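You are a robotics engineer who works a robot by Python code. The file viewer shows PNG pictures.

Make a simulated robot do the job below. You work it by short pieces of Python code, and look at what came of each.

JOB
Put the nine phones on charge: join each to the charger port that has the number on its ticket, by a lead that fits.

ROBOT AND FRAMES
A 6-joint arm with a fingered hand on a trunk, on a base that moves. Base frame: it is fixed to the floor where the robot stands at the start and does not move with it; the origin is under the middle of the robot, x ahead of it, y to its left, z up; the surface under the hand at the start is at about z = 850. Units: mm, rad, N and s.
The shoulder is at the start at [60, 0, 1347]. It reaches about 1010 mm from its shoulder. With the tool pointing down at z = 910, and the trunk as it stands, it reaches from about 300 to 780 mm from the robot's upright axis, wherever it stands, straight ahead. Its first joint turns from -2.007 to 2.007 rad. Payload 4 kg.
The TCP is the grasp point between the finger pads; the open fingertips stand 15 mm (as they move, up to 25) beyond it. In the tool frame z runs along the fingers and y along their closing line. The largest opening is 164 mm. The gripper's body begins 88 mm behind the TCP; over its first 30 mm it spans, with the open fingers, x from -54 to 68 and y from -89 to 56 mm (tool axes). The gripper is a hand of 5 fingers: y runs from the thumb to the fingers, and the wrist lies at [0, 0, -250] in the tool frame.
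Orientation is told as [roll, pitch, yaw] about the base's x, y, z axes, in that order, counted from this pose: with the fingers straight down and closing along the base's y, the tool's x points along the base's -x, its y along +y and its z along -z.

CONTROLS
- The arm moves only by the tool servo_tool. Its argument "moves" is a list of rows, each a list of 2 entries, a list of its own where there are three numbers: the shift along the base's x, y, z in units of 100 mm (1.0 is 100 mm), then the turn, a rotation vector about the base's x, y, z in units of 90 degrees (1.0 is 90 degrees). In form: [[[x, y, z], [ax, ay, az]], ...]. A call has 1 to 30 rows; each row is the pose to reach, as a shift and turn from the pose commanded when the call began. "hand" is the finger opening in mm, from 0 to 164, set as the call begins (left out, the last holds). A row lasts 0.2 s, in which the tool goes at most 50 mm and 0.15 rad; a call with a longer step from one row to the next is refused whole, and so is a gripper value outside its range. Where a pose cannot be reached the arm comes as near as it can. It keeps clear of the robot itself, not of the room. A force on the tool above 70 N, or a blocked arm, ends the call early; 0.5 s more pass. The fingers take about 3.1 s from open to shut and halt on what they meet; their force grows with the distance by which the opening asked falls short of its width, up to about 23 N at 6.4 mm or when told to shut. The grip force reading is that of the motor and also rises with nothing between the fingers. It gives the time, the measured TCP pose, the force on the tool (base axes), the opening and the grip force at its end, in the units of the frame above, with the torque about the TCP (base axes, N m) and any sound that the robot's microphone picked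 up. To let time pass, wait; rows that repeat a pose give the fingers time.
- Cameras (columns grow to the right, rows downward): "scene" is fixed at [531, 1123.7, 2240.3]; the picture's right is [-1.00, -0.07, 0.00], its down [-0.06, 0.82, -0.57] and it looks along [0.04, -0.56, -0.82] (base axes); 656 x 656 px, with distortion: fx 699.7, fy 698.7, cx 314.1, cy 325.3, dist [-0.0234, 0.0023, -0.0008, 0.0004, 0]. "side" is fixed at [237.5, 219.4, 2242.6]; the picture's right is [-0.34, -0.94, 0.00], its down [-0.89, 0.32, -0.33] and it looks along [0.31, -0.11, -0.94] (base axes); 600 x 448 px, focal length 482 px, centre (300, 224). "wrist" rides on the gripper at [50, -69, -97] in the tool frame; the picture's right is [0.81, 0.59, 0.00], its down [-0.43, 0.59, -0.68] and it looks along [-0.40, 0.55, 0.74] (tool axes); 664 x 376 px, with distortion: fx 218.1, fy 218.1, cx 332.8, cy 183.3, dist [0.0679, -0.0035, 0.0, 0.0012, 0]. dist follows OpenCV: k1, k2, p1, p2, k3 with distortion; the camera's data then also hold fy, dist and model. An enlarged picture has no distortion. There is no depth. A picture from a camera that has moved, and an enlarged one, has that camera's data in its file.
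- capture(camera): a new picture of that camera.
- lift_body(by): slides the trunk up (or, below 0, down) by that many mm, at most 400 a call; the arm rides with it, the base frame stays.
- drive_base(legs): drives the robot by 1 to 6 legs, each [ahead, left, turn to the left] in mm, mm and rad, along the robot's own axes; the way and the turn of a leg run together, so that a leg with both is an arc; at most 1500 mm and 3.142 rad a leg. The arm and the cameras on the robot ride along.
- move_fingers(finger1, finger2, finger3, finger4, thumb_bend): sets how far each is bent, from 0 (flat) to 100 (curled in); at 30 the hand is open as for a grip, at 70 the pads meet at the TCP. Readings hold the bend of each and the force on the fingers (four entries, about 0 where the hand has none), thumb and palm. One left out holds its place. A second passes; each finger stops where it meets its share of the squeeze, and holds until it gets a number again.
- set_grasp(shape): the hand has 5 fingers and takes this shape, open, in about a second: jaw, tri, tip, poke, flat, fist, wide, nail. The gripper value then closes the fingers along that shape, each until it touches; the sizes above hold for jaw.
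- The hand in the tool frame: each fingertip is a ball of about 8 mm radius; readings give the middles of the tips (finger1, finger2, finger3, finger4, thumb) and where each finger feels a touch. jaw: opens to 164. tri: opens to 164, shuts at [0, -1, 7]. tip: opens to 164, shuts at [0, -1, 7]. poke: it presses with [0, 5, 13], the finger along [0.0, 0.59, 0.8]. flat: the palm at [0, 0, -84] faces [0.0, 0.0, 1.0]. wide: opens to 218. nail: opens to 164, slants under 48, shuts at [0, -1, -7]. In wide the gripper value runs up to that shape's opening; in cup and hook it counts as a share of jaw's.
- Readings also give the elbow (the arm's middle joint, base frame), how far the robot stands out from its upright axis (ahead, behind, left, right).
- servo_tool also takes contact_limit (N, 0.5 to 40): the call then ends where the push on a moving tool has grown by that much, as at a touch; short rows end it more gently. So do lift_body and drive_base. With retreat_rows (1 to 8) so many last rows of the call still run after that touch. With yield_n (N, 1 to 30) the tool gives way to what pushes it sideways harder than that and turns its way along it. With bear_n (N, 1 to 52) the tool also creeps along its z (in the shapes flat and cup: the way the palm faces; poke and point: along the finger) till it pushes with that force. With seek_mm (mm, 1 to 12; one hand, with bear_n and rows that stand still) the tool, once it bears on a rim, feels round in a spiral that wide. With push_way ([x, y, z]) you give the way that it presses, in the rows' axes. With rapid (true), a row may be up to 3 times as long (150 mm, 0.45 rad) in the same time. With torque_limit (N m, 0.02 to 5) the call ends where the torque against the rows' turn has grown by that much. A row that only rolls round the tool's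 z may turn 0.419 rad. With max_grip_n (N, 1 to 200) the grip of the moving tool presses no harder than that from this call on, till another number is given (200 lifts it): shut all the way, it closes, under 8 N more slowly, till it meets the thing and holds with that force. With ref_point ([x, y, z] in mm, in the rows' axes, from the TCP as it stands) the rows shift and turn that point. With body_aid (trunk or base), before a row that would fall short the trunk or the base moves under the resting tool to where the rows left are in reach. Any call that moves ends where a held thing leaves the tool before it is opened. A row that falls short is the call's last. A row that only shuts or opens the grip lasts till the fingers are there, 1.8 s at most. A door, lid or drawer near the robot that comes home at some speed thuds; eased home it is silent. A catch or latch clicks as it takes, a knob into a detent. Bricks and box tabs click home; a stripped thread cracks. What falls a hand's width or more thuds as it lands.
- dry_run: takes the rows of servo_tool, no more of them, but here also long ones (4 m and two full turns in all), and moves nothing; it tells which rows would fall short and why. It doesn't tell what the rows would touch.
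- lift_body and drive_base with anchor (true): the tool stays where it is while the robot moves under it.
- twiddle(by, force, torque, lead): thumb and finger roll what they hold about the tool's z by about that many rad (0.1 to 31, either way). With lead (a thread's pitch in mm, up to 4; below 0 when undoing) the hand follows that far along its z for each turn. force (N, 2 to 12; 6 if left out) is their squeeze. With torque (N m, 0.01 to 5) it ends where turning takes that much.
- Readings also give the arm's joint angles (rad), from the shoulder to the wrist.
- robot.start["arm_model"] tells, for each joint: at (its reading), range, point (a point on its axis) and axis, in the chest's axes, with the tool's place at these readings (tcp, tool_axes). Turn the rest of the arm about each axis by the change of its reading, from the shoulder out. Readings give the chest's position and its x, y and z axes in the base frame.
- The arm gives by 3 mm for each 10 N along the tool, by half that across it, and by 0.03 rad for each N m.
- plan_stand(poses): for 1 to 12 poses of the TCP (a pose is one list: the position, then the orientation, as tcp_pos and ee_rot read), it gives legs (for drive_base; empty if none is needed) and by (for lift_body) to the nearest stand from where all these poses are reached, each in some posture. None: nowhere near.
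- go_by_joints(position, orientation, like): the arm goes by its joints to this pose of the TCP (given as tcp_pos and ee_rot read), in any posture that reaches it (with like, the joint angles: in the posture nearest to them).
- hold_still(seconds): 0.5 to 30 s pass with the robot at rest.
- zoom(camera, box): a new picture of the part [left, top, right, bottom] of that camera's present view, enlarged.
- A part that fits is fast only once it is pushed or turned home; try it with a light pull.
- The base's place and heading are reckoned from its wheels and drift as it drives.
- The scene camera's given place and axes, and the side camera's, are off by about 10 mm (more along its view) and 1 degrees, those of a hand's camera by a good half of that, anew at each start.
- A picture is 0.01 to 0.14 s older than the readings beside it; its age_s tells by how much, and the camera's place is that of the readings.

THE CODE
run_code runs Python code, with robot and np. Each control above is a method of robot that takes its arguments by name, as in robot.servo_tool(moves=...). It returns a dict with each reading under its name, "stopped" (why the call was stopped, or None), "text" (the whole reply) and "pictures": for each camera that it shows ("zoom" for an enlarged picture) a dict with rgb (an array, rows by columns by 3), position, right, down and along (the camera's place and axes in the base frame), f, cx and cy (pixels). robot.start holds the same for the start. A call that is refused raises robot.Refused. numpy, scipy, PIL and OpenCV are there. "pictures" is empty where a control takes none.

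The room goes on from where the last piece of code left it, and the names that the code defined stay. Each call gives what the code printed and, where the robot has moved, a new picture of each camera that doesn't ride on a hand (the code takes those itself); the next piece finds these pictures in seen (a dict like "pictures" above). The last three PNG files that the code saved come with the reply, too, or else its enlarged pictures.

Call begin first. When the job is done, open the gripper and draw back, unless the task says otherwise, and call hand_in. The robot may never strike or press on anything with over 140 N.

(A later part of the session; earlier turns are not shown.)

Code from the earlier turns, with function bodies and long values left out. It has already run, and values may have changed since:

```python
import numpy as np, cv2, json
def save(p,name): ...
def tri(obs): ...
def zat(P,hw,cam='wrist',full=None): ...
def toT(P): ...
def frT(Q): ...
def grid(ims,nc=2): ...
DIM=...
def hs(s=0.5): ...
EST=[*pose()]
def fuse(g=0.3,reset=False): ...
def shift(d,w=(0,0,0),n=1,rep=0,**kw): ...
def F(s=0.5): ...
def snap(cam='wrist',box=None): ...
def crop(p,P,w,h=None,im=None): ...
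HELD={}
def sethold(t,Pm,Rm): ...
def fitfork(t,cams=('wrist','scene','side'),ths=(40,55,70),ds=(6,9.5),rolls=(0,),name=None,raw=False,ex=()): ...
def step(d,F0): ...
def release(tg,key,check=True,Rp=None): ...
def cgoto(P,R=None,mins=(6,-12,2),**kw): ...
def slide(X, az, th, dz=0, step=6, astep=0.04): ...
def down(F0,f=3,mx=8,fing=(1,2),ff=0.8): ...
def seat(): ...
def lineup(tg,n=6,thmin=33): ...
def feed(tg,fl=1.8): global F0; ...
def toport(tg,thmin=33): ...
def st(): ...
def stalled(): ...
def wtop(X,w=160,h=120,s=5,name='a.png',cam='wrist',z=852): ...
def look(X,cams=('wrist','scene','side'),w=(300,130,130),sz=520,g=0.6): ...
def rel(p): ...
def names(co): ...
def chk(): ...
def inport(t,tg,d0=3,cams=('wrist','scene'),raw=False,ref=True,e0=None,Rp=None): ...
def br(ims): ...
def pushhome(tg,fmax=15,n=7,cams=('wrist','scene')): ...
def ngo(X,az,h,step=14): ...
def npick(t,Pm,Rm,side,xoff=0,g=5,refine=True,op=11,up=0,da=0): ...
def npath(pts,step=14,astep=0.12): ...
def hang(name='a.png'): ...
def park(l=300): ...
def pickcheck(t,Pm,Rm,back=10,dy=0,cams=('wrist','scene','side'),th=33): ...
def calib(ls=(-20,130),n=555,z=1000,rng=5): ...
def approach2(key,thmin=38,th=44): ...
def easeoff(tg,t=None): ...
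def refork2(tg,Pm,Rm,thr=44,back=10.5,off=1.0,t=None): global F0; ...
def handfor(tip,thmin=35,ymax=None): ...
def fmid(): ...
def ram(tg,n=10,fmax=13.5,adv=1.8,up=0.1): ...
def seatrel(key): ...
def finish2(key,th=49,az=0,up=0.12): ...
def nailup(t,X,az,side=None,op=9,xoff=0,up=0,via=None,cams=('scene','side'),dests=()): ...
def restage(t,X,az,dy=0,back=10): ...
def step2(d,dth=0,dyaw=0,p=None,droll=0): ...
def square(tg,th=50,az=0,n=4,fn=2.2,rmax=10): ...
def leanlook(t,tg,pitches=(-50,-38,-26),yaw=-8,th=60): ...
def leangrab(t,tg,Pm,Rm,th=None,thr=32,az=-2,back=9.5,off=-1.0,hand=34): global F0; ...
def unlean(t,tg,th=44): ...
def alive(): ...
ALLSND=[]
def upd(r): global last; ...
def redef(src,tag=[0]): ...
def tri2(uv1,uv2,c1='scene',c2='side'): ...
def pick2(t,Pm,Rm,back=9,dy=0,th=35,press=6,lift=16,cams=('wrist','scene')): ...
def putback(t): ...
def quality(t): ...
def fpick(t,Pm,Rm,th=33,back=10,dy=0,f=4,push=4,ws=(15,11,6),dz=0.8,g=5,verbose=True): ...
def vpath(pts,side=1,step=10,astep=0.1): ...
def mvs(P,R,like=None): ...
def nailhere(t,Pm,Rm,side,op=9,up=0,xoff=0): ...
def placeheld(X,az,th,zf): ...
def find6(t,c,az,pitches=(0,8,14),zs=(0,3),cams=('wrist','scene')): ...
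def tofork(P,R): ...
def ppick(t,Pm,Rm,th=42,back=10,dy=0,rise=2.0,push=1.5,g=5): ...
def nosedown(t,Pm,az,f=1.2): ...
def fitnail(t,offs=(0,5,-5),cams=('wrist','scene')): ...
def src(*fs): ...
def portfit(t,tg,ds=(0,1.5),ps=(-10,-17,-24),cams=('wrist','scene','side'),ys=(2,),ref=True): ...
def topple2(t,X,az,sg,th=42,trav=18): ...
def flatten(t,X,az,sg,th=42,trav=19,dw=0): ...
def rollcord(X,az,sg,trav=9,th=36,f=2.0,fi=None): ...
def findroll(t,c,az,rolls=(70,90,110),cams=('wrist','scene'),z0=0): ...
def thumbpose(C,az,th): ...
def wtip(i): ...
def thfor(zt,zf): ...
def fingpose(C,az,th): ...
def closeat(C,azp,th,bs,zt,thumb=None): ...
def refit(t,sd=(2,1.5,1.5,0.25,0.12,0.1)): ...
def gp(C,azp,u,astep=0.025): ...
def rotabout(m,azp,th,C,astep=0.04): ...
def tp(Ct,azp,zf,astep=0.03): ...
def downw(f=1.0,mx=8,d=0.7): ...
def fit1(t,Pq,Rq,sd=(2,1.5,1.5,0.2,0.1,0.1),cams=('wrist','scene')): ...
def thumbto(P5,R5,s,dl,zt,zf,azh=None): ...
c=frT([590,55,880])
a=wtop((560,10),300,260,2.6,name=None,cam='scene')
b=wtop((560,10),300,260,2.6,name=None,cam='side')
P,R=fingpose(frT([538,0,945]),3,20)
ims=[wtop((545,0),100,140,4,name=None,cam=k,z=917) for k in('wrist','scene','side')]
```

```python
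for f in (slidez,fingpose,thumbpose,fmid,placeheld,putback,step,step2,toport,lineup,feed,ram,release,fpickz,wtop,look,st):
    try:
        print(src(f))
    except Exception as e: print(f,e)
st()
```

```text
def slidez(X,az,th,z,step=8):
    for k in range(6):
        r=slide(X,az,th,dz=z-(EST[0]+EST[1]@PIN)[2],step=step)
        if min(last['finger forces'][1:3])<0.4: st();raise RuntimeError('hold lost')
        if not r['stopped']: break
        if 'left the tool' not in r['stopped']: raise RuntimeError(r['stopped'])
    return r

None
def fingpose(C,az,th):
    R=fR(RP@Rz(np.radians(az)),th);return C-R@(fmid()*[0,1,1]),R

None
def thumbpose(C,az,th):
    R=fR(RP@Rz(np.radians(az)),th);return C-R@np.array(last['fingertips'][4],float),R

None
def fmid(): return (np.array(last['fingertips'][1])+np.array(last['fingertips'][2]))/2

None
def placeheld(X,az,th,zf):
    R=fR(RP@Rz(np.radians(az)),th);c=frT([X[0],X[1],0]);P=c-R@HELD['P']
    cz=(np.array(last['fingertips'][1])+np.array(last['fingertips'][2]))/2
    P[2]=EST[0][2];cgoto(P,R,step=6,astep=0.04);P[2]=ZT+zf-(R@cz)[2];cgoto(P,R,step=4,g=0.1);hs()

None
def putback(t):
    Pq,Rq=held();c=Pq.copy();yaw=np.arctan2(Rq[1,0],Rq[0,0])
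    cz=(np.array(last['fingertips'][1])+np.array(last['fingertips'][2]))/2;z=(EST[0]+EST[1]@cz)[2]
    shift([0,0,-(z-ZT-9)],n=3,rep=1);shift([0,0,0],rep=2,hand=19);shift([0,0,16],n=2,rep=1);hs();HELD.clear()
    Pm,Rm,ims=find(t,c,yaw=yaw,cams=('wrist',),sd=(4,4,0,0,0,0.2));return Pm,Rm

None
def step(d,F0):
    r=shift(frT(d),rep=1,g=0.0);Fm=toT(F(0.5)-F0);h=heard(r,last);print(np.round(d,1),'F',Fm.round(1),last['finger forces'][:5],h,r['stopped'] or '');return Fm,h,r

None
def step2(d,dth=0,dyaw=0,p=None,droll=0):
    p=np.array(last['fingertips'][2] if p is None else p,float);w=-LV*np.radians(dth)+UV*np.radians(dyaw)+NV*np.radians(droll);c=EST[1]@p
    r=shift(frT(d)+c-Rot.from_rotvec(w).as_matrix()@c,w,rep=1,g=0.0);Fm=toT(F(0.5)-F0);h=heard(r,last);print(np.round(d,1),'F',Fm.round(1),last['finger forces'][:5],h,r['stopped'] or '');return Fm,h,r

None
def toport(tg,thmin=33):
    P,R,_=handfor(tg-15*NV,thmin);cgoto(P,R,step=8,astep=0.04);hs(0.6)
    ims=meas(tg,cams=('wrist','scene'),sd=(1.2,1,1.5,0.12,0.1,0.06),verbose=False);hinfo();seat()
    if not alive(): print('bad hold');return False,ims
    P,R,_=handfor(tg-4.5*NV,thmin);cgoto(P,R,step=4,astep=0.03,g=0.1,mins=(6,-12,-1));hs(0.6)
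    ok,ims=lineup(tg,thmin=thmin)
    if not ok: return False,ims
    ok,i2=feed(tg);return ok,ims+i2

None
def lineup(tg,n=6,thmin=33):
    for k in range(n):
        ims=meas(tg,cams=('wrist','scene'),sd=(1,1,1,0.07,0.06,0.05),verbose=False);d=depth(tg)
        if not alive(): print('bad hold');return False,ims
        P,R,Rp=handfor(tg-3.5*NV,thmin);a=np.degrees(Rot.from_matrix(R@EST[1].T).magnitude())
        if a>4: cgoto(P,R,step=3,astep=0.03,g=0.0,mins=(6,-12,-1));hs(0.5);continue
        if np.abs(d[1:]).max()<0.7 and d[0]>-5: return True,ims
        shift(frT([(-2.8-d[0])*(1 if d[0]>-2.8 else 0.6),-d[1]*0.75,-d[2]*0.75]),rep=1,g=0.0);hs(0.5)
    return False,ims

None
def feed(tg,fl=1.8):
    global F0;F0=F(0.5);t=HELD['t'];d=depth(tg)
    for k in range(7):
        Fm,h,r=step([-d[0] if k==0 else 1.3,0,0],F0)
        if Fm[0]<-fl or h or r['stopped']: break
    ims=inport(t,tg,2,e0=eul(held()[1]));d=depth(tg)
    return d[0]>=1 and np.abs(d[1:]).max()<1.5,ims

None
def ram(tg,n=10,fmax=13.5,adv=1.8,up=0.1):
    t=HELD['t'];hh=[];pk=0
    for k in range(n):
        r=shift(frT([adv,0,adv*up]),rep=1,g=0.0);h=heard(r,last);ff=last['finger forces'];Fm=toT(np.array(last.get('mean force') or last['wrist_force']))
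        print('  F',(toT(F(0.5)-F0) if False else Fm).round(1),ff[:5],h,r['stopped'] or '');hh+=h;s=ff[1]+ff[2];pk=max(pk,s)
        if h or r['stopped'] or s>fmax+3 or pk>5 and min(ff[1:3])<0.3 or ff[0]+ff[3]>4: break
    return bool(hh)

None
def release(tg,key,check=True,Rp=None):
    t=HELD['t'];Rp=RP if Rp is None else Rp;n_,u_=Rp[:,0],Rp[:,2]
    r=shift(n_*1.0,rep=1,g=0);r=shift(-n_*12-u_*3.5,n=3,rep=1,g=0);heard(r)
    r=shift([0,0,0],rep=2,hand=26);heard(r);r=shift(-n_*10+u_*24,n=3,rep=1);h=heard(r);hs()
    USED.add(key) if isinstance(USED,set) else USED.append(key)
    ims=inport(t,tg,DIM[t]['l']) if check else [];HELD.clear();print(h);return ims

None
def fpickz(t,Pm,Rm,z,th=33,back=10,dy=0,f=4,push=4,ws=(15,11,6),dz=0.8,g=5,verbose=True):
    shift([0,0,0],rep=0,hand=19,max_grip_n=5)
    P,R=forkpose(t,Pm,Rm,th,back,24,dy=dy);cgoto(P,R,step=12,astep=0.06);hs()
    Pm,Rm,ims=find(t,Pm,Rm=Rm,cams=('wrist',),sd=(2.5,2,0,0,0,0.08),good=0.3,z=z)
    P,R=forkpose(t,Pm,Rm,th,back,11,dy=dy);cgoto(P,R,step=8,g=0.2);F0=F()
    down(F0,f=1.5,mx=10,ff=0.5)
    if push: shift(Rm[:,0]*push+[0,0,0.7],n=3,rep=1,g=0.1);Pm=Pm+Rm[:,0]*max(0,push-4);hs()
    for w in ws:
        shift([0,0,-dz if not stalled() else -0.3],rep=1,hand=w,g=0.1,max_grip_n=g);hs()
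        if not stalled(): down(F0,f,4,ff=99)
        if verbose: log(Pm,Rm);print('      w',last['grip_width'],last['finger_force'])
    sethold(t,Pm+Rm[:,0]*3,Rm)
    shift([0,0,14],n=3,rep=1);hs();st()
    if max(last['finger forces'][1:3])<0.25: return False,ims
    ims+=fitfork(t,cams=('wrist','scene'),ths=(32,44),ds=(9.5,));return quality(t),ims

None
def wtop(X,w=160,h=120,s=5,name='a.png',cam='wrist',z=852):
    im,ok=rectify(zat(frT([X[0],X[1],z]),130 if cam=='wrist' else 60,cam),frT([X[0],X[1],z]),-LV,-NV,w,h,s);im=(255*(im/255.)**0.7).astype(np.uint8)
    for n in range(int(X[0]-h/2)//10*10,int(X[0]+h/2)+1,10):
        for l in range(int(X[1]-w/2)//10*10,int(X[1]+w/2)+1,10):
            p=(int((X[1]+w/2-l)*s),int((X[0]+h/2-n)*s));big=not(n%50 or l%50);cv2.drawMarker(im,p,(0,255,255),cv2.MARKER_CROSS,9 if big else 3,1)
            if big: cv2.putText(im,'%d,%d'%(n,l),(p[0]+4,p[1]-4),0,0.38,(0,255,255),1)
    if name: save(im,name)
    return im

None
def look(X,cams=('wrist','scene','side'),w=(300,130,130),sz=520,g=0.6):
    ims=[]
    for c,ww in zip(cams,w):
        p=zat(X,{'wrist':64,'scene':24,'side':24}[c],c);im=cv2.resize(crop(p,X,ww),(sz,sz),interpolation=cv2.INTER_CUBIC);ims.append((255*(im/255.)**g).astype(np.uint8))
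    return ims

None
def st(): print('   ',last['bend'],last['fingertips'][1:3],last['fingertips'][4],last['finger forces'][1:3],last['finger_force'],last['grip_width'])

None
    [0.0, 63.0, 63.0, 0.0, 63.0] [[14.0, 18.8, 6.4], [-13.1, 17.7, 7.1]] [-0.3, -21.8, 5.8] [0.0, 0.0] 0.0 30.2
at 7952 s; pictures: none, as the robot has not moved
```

```python
print(toT(EST[0]),toT(EST[0]+EST[1]@fmid()),EST[1].round(2))
print(DIM)
ims=look(frT([580,0,900]),w=(420,160,130))
a=wtop((520,100),w=400,h=300,s=2.6,name=None,cam='scene',z=860)
save(grid(ims),'a.png');save(a,'b.png')
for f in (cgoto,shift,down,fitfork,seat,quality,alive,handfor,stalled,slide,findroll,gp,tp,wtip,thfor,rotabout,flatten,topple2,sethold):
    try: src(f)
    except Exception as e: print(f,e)
```

```text
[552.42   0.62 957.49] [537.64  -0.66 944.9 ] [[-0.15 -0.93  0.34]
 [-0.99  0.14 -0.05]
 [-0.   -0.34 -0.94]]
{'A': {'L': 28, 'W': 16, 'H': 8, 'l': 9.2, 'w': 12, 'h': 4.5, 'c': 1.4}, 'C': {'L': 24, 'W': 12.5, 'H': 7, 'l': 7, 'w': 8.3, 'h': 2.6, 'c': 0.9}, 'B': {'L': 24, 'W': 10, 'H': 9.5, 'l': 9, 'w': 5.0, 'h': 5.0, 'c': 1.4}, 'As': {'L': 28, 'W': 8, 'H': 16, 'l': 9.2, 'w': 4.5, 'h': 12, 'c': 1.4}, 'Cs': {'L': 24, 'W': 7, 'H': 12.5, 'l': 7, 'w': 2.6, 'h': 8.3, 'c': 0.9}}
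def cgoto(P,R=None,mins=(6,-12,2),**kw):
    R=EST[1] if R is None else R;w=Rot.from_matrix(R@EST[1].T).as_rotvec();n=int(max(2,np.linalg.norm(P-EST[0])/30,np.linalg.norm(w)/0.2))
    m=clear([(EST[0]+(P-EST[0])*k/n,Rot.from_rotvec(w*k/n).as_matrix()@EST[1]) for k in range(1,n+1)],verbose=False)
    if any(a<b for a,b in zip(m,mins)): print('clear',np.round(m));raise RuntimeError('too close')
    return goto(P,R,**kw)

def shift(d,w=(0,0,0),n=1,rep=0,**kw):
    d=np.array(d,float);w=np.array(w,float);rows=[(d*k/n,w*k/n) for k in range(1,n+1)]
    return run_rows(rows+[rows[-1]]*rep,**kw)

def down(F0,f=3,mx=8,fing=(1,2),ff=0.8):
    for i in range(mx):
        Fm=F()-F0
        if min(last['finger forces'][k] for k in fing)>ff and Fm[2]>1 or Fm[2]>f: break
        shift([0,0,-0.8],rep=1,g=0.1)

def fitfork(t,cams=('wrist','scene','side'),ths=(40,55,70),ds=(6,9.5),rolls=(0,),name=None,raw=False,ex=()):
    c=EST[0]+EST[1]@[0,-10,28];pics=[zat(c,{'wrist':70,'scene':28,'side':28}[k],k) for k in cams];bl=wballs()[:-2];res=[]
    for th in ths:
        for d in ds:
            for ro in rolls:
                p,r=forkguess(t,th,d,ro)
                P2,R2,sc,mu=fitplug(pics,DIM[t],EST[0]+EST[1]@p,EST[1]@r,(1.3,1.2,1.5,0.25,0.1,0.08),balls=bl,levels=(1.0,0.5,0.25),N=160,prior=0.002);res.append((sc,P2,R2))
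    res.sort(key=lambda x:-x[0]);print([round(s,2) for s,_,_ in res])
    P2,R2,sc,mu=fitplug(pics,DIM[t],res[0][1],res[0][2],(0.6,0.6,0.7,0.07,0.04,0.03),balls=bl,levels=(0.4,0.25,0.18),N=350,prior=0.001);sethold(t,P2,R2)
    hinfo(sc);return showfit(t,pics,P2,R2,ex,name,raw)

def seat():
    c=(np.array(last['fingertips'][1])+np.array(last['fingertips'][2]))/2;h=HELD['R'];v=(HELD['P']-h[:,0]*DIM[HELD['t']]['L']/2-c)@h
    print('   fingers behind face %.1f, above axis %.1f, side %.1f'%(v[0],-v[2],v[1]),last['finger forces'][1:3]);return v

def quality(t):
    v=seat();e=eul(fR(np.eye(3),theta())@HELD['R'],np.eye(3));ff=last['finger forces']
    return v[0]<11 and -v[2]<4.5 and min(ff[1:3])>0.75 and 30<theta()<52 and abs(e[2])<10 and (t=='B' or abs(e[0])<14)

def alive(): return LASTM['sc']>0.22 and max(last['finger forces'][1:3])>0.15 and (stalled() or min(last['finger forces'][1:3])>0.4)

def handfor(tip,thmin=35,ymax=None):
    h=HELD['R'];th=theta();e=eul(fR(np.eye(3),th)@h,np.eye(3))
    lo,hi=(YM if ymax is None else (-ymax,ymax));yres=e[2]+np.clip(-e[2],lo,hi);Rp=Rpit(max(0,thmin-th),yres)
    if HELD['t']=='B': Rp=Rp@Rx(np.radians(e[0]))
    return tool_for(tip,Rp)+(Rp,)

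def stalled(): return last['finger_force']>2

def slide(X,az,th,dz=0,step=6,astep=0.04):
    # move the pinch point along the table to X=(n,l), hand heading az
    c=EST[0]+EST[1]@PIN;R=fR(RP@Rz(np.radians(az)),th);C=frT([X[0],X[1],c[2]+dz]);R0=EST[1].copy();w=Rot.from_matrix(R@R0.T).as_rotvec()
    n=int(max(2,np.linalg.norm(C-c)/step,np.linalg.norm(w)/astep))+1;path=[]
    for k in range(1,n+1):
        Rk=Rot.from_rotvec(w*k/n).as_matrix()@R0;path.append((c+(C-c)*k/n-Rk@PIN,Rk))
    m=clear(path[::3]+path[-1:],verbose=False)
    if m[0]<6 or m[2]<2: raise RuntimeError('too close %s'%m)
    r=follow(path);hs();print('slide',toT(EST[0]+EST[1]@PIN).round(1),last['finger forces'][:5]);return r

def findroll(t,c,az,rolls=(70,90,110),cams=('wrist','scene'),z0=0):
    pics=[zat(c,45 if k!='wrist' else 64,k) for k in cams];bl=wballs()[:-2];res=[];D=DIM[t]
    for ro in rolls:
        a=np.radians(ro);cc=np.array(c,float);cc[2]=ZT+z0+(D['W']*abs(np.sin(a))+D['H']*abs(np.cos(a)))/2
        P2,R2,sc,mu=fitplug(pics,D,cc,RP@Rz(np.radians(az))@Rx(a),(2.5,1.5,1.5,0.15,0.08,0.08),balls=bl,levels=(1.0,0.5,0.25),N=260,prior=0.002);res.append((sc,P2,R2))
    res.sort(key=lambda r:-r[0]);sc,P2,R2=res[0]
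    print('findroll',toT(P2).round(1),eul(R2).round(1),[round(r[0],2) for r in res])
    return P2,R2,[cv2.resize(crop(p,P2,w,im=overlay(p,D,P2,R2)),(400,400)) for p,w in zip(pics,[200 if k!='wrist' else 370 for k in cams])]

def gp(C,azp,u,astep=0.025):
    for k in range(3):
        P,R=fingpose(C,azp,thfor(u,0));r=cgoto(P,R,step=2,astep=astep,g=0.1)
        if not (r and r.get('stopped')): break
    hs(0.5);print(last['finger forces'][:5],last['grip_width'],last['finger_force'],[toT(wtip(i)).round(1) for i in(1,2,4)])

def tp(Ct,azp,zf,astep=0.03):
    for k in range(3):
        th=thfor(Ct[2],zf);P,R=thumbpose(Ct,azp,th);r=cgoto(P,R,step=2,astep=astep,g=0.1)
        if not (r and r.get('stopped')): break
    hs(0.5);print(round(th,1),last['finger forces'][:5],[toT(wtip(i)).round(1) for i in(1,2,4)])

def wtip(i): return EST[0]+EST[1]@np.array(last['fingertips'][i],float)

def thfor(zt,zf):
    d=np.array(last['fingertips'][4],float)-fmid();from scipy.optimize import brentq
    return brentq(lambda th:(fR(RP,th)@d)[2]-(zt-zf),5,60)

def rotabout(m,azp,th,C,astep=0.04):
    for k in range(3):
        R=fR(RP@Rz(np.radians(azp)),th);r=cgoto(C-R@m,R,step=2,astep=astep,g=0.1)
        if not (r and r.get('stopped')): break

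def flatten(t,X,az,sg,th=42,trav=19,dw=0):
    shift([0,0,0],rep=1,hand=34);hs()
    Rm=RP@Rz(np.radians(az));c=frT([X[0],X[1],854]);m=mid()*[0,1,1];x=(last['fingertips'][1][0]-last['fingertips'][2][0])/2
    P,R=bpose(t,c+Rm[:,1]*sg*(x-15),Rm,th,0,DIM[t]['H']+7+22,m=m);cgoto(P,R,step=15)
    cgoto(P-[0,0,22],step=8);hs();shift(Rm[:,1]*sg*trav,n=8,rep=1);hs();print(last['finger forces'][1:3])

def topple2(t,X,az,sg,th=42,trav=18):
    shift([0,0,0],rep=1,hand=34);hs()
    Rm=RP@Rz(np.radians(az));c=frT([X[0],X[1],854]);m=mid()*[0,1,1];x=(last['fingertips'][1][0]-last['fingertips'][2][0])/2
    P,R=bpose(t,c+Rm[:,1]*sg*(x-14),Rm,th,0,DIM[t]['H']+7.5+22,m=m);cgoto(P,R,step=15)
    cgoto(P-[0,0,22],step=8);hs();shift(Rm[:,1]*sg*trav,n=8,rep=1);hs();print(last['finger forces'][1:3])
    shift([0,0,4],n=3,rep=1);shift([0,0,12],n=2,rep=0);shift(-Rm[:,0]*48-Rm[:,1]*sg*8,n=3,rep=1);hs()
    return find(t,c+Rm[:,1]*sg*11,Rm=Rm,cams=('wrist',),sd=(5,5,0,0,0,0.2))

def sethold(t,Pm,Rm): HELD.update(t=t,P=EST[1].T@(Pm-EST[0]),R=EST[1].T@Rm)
at 7952 s; pictures: a.png, b.png
```

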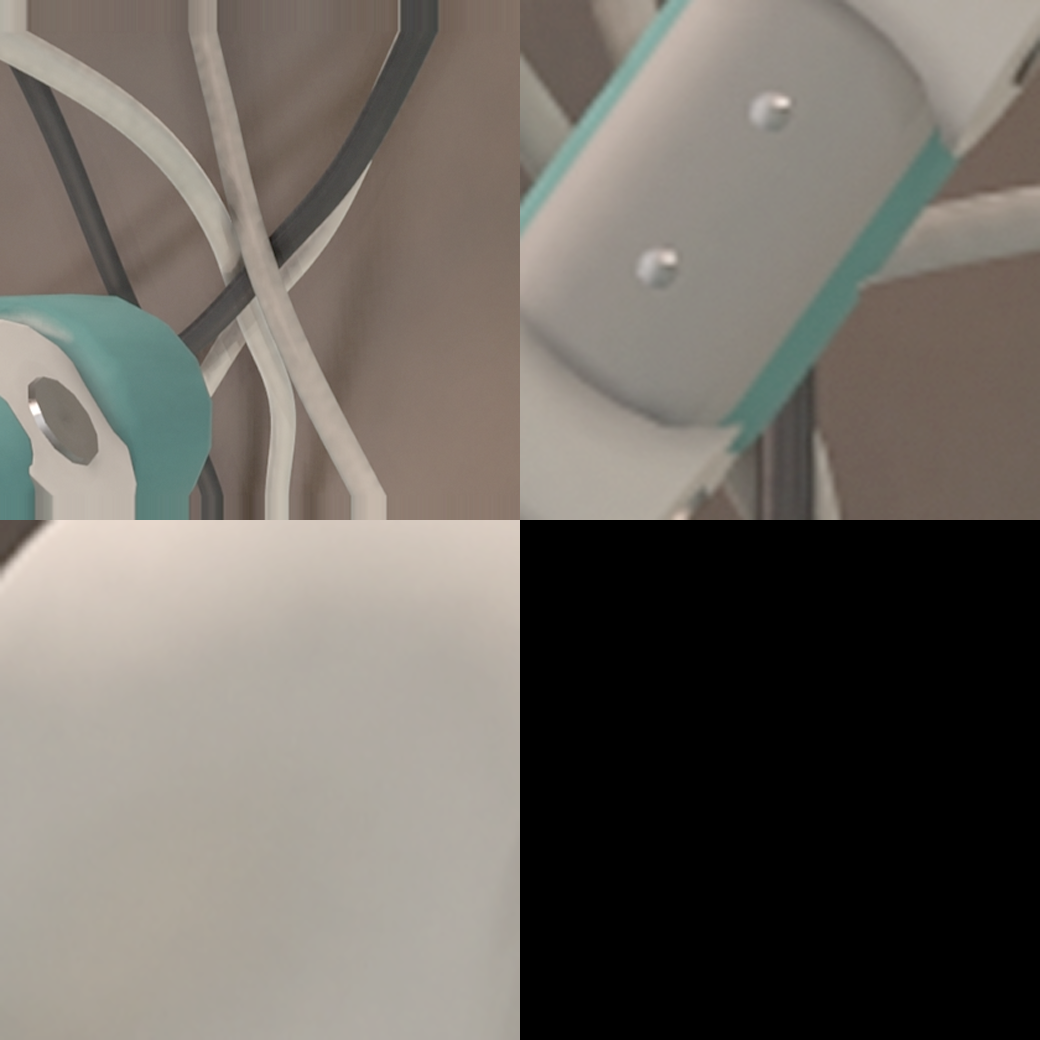

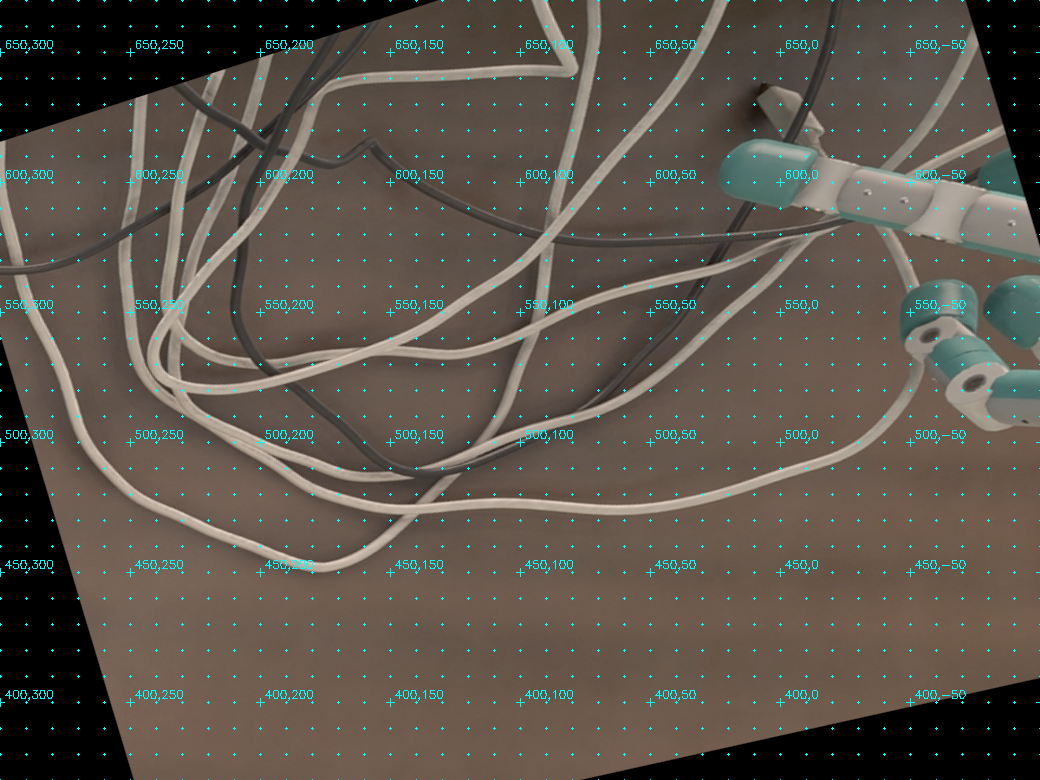

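```python
F0=F(0.6)
P,R=fingpose(frT([546,-0.5,926]),3,20);cgoto(P,R,step=4,g=0.1);hs(0.5);print((F(0.5)-F0).round(2),[toT(wtip(i)).round(1) for i in range(5)])
a=wtop((555,0),w=90,h=90,s=6,name=None,z=914);b=wtop((555,0),w=90,h=90,s=6,name=None,z=914,cam='scene')
ims=look(frT([555,0,915]),cams=('wrist','scene'),w=(420,200),sz=540)
save(grid([a,b]+ims),'a.png')
```

```text
[-0.19  0.57  0.38] [array([ 597.3, -110.4,  961.8]), array([546. , -14.3, 926.2]), array([545.9,  12.8, 926. ]), array([585.3, 114.1, 960.6]), array([583.2,   1.8, 940.7])]
at 7955 s; pictures: scene, side, a.png
```

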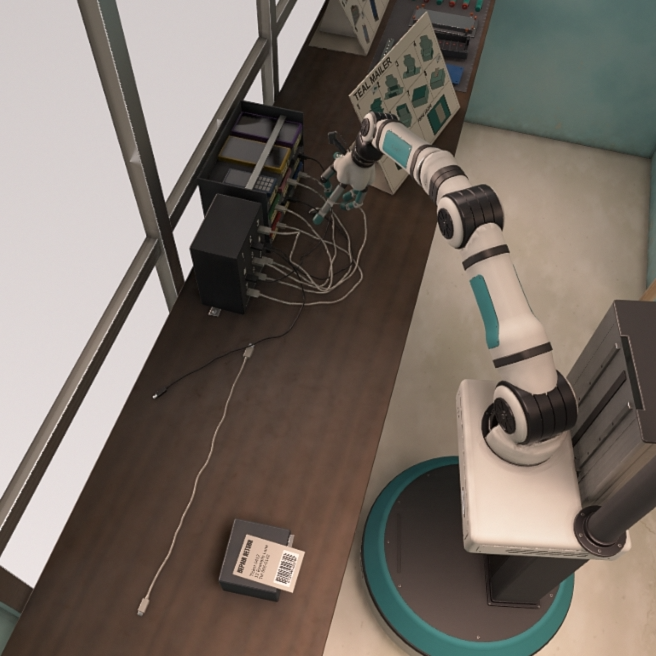

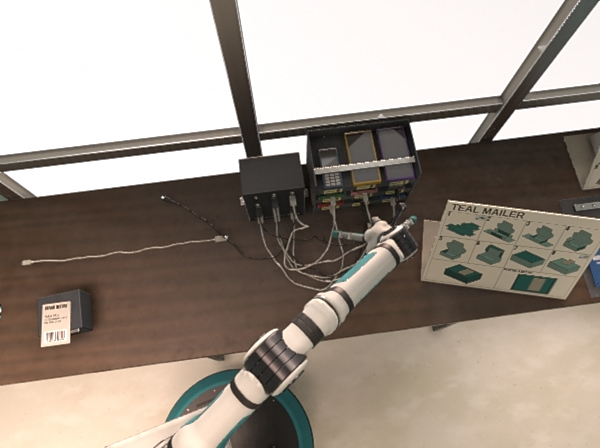

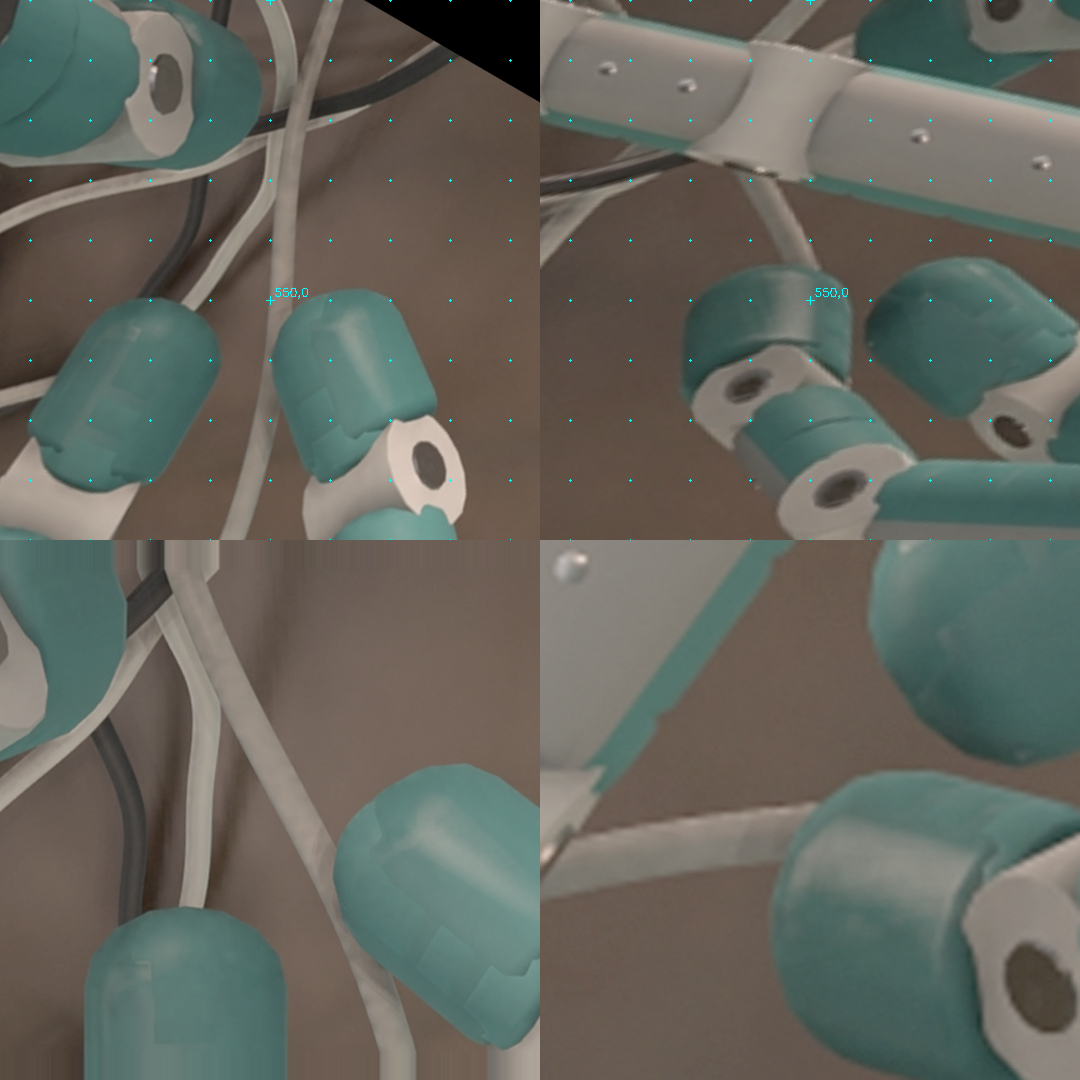

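```python
P,R=fingpose(frT([546,0,913]),3,20);cgoto(P,R,step=3,g=0.1);hs(0.5);print((F(0.5)-F0).round(2),[toT(wtip(i)).round(1) for i in range(5)])
a=wtop((555,0),w=90,h=90,s=6,name=None,z=914);b=wtop((555,0),w=90,h=90,s=6,name=None,z=914,cam='scene')
save(grid([a,b]),'a.png')
```

```text
[-0.27  0.33  0.28] [array([ 597.2, -109.9,  949.3]), array([546. , -14. , 913.2]), array([545.9,  13.1, 912.8]), array([585.3, 114.5, 946.8]), array([583.2,   2.2, 927.6])]
at 7958 s; pictures: scene, side, a.png
```

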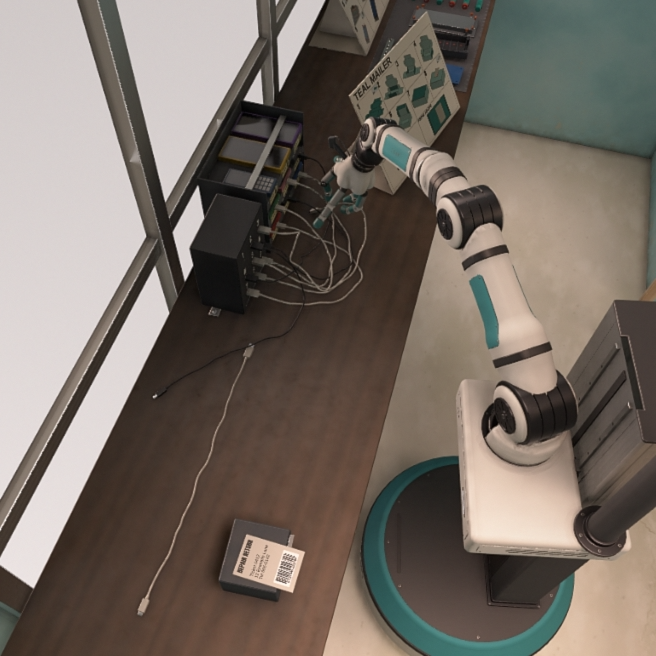

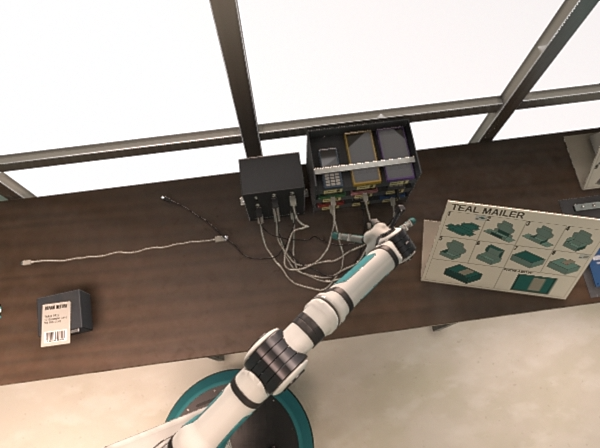

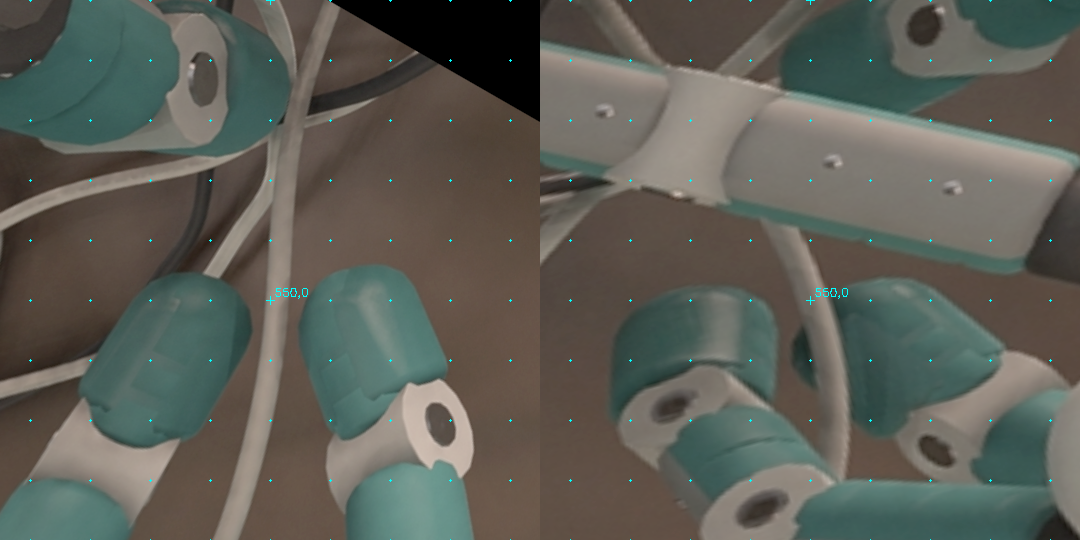

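```python
C=frT([546,-0.3,914.5])
for w in (20,12):
    shift([0,0,0],rep=2,hand=w,max_grip_n=5);hs(0.5)
    P,R=fingpose(C,3,20);cgoto(P,R,step=2,g=0.1);hs(0.5);st();print([toT(wtip(i)).round(1) for i in (1,2,4)],(F(0.5)-F0).round(2))
a=wtop((555,0),w=90,h=90,s=6,name=None,z=914);b=wtop((555,0),w=90,h=90,s=6,name=None,z=914,cam='scene')
save(grid([a,b]),'a.png')
```

```text
[0.0, 65.0, 65.0, 0.0, 65.0] [[10.7, 14.7, 6.7], [-11.1, 15.1, 5.6]] [-0.7, -17.9, 7.4] [0.0, 0.0] 0.2 20.4
[array([547. , -11.1, 914.1]), array([545.1,  10.6, 915.1]), array([577.2,   1.9, 924.7])] [ 0.08 -0.2   0.7 ]
    [0.0, 67.0, 67.0, 0.0, 67.0] [[8.4, 11.6, 6.5], [-9.3, 12.0, 6.9]] [-0.2, -14.1, 7.4] [0.0, 0.0] 0.1 12.4
[array([546.5,  -8.7, 914.9]), array([545.3,   9. , 914.3]), array([570.5,   1.1, 922.8])] [-0.17  0.62  0.53]
at 7966 s; pictures: scene, side, a.png
```

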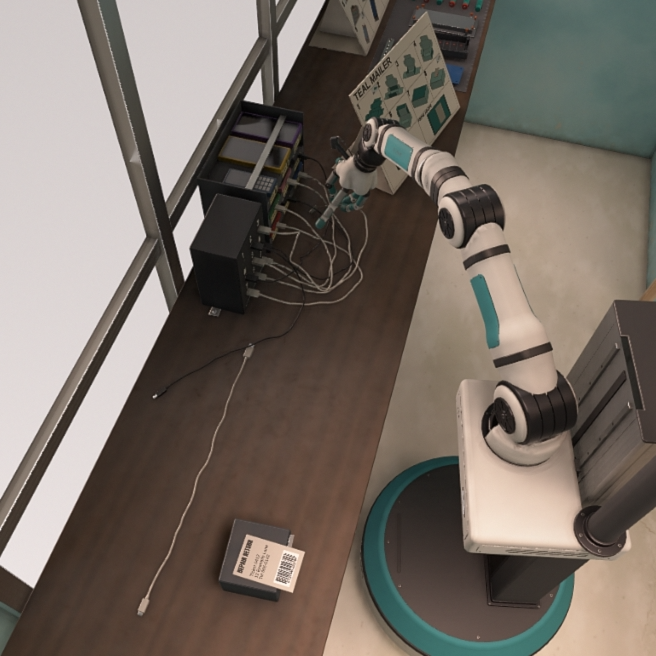

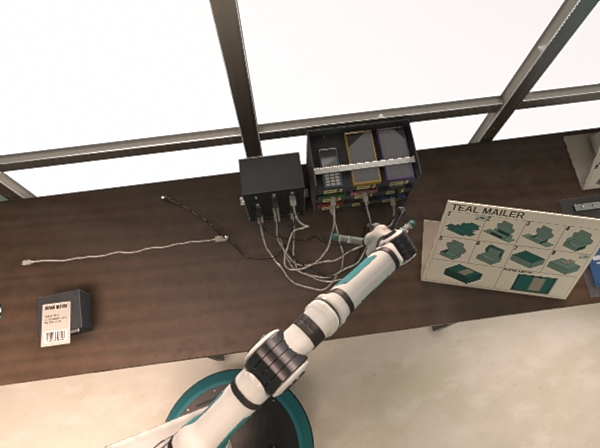

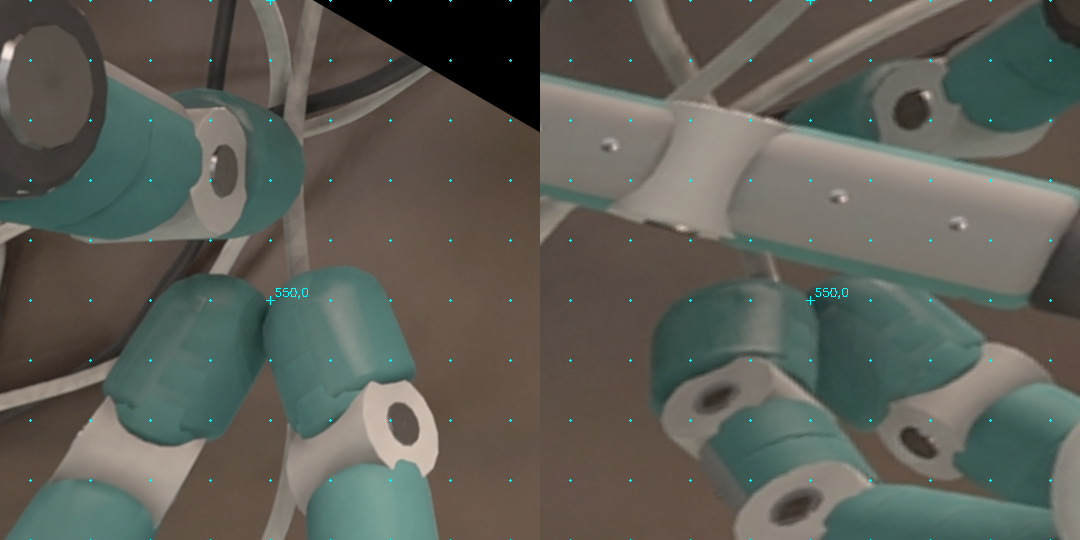

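```python
shift([0,0,3],rep=2,hand=30,max_grip_n=5);hs(0.8)
P,R=fingpose(frT([546,0,917]),3,20);cgoto(P,R,step=3,g=0.1);hs(0.5)
a0=wtop((555,0),w=90,h=90,s=6,name=None,z=914)
P,R=fingpose(frT([546,0,907]),3,20);cgoto(P,R,step=2,g=0.1);hs(0.5);print((F(0.5)-F0).round(2))
a=wtop((555,0),w=90,h=90,s=6,name=None,z=914);b=wtop((555,0),w=90,h=90,s=6,name=None,z=914,cam='scene')
save(grid([a0,a,b]),'a.png')
```

```text
[-0.02  0.13  0.08]
at 7971 s; pictures: scene, side, a.png
```

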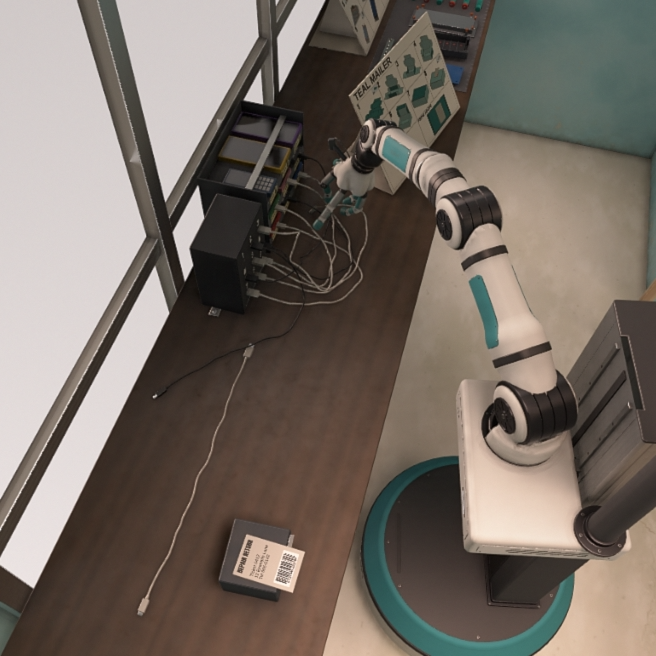

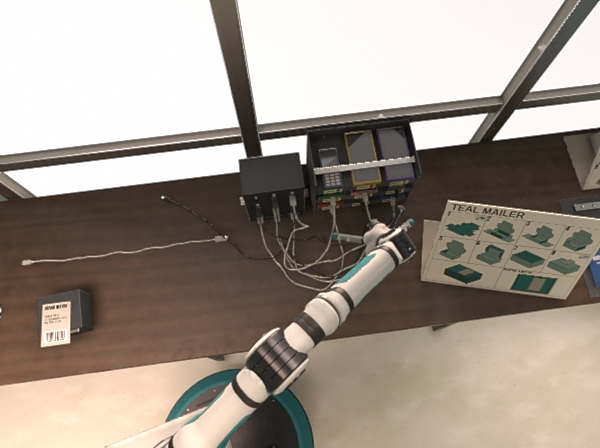

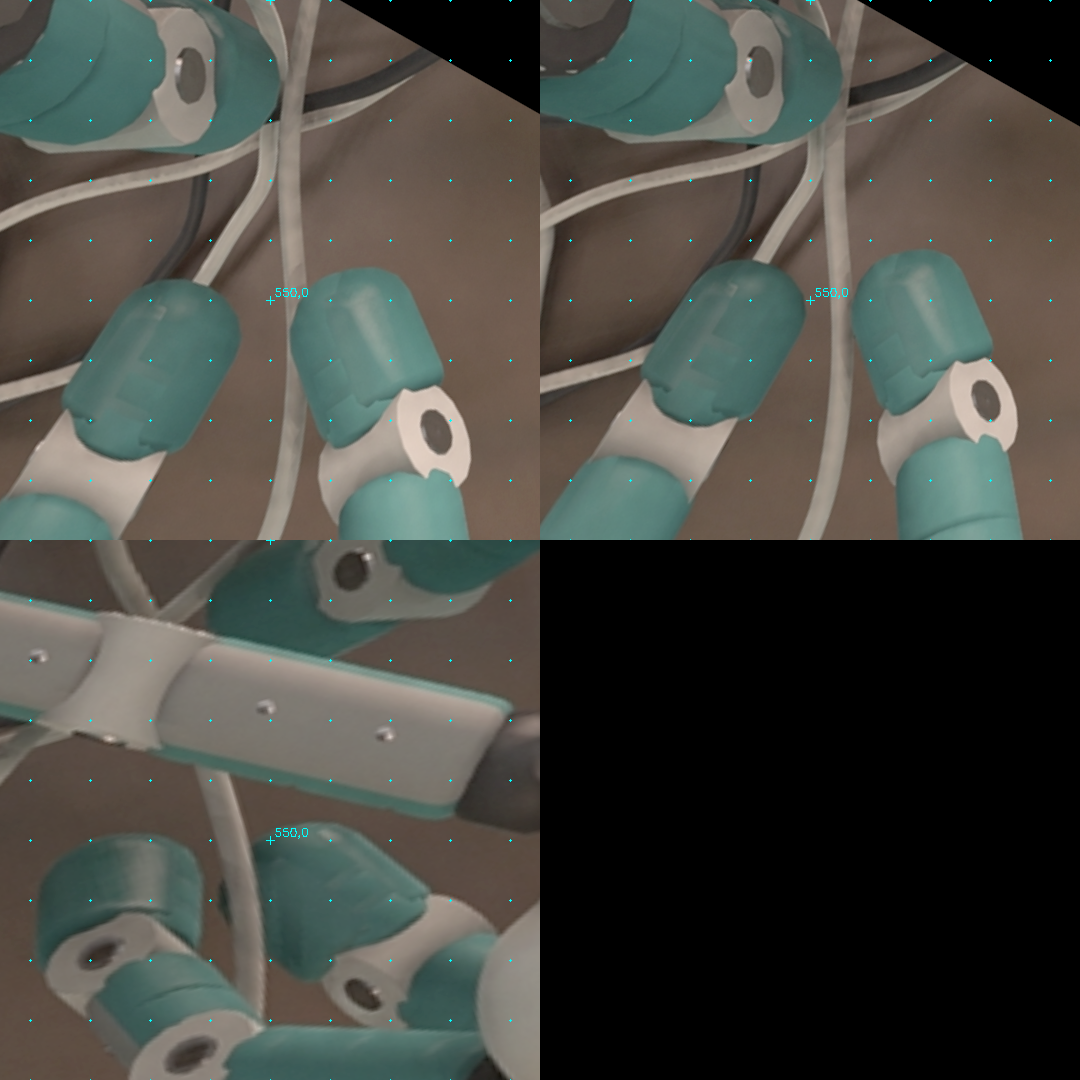

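```python
C=frT([546,-2,903])
P,R=fingpose(C,3,20);cgoto(P,R,step=2,g=0.1);hs(0.5)
ims=[]
for w in (20,12):
    shift([0,0,0],rep=2,hand=w,max_grip_n=5);hs(0.5)
    P,R=fingpose(C,3,20);cgoto(P,R,step=2,g=0.1);hs(0.5);st();print([toT(wtip(i)).round(1) for i in (1,2,4)],(F(0.5)-F0).round(2))
    ims+=[wtop((555,0),w=90,h=90,s=6,name=None,z=906),wtop((555,0),w=90,h=90,s=6,name=None,z=906,cam='scene')]
save(grid(ims),'a.png')
```

```text
[0.0, 65.0, 65.0, 0.0, 65.0] [[11.3, 14.1, 7.1], [-11.0, 15.4, 6.7]] [-0.1, -18.3, 7.7] [0.0, 0.0] 0.2 19.1
[array([547.2, -13.1, 903. ]), array([544.6,   9.1, 902.9]), array([577.2,  -0. , 913.5])] [-0.42 -0.03  0.02]
    [4.0, 68.0, 68.0, 6.0, 67.0] [[8.3, 10.1, 6.7], [-7.4, 10.3, 6.1]] [0.5, -11.8, 6.7] [0.0, 0.1] 1.0 10.9
[array([546. , -10.3, 902.4]), array([544.8,   5.4, 902.9]), array([566.1,  -1.4, 909.9])] [ 0.11 -0.28  0.58]
at 7981 s; pictures: scene, side, a.png
```

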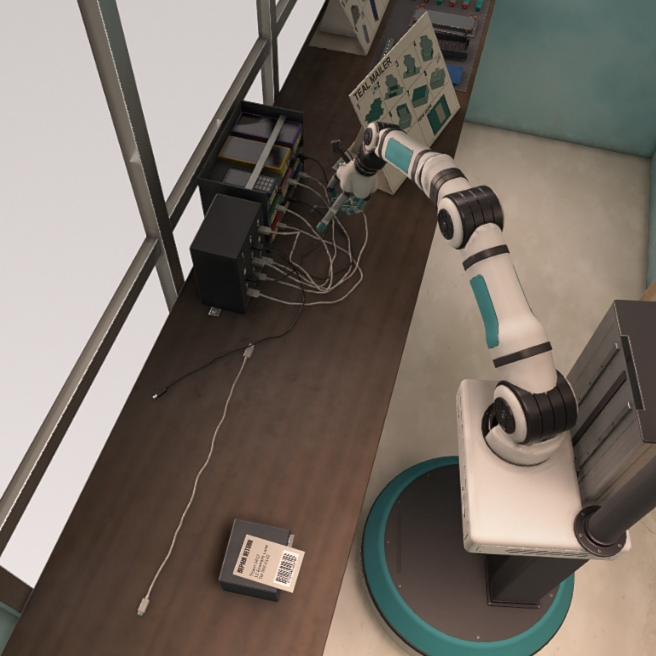

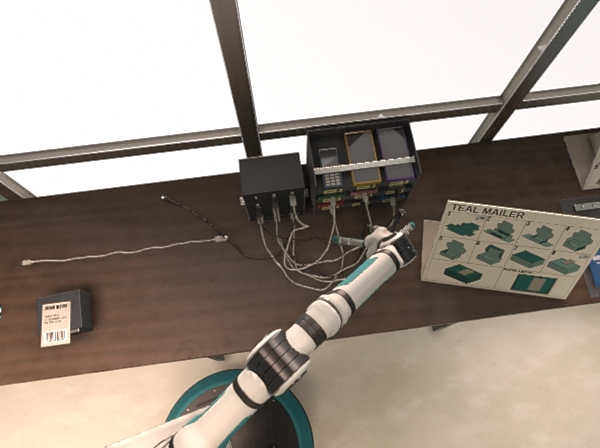

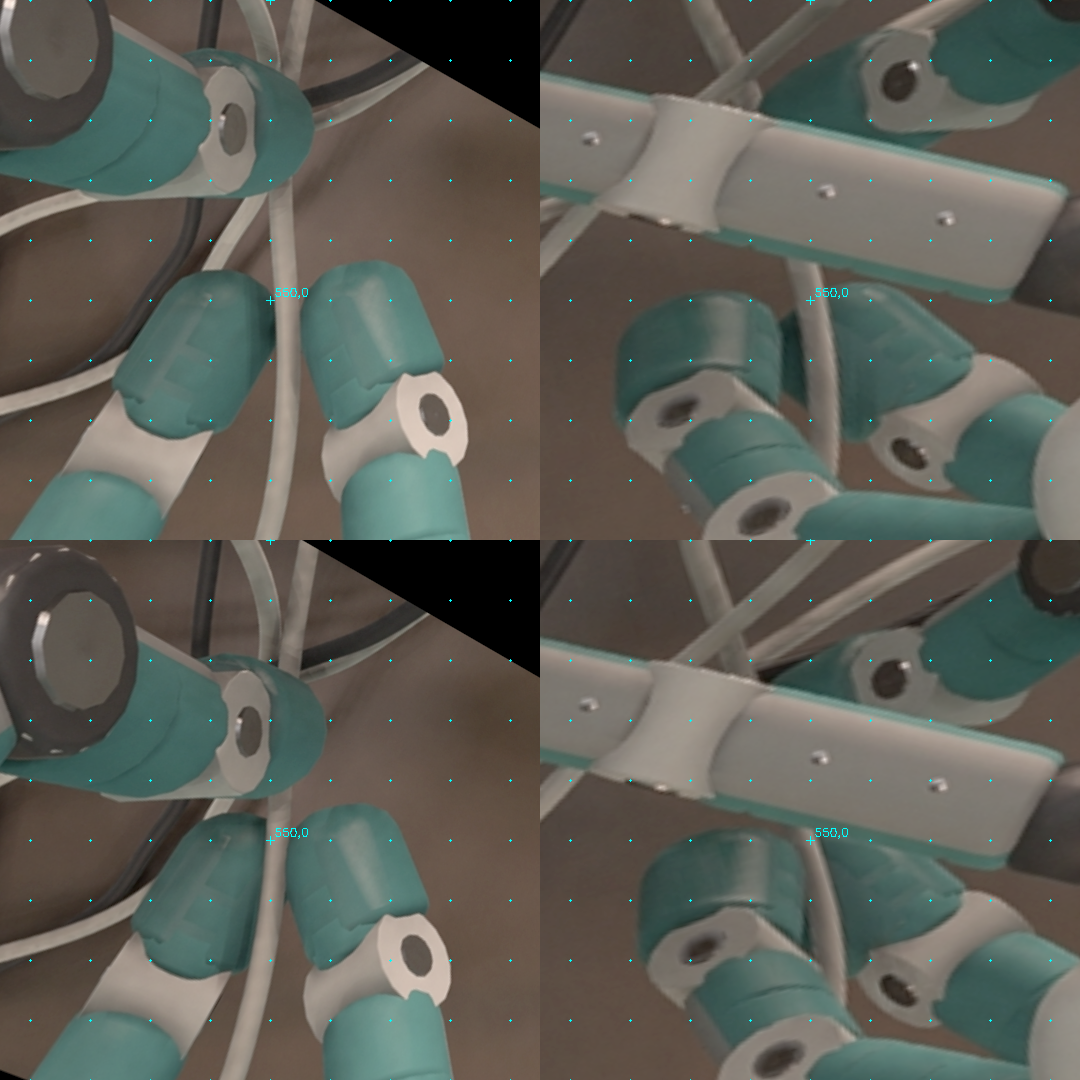

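```python
shift([0,0,0],rep=2,hand=7,max_grip_n=5);hs(0.5);st()
ims=[]
for C,th in (([546,-2,930],22),([545,0,965],28)):
    P,R=fingpose(frT(C),3,th);r=cgoto(P,R,step=4,g=0.1);hs(0.5);st();print((F(0.5)-F0).round(2),r.get('stopped'))
    ims+=[wtop((580,0),w=160,h=160,s=3.4,name=None,z=C[2]-20),wtop((580,0),w=160,h=160,s=3.4,name=None,z=C[2]-20,cam='scene')]
save(grid(ims),'a.png')
```

```text
[23.0, 70.0, 69.0, 24.0, 68.0] [[7.2, 7.6, 4.4], [-6.2, 8.3, 5.1]] [-0.9, -9.6, 5.2] [0.0, 0.0] 5.5 10.4
    [24.0, 70.0, 69.0, 24.0, 68.0] [[7.2, 7.6, 4.4], [-6.2, 8.3, 5.1]] [-0.1, -9.0, 4.3] [0.1, 0.0] 5.1 10.1
[-0.17  0.26 -0.02] None
    [24.0, 70.0, 69.0, 24.0, 68.0] [[7.2, 7.6, 4.4], [-7.9, 8.5, 4.9]] [0.3, -7.8, 4.2] [0.0, 0.1] 4.9 10.1
[ 0.04 -0.26  0.23] None
at 7989 s; pictures: scene, side, a.png
```

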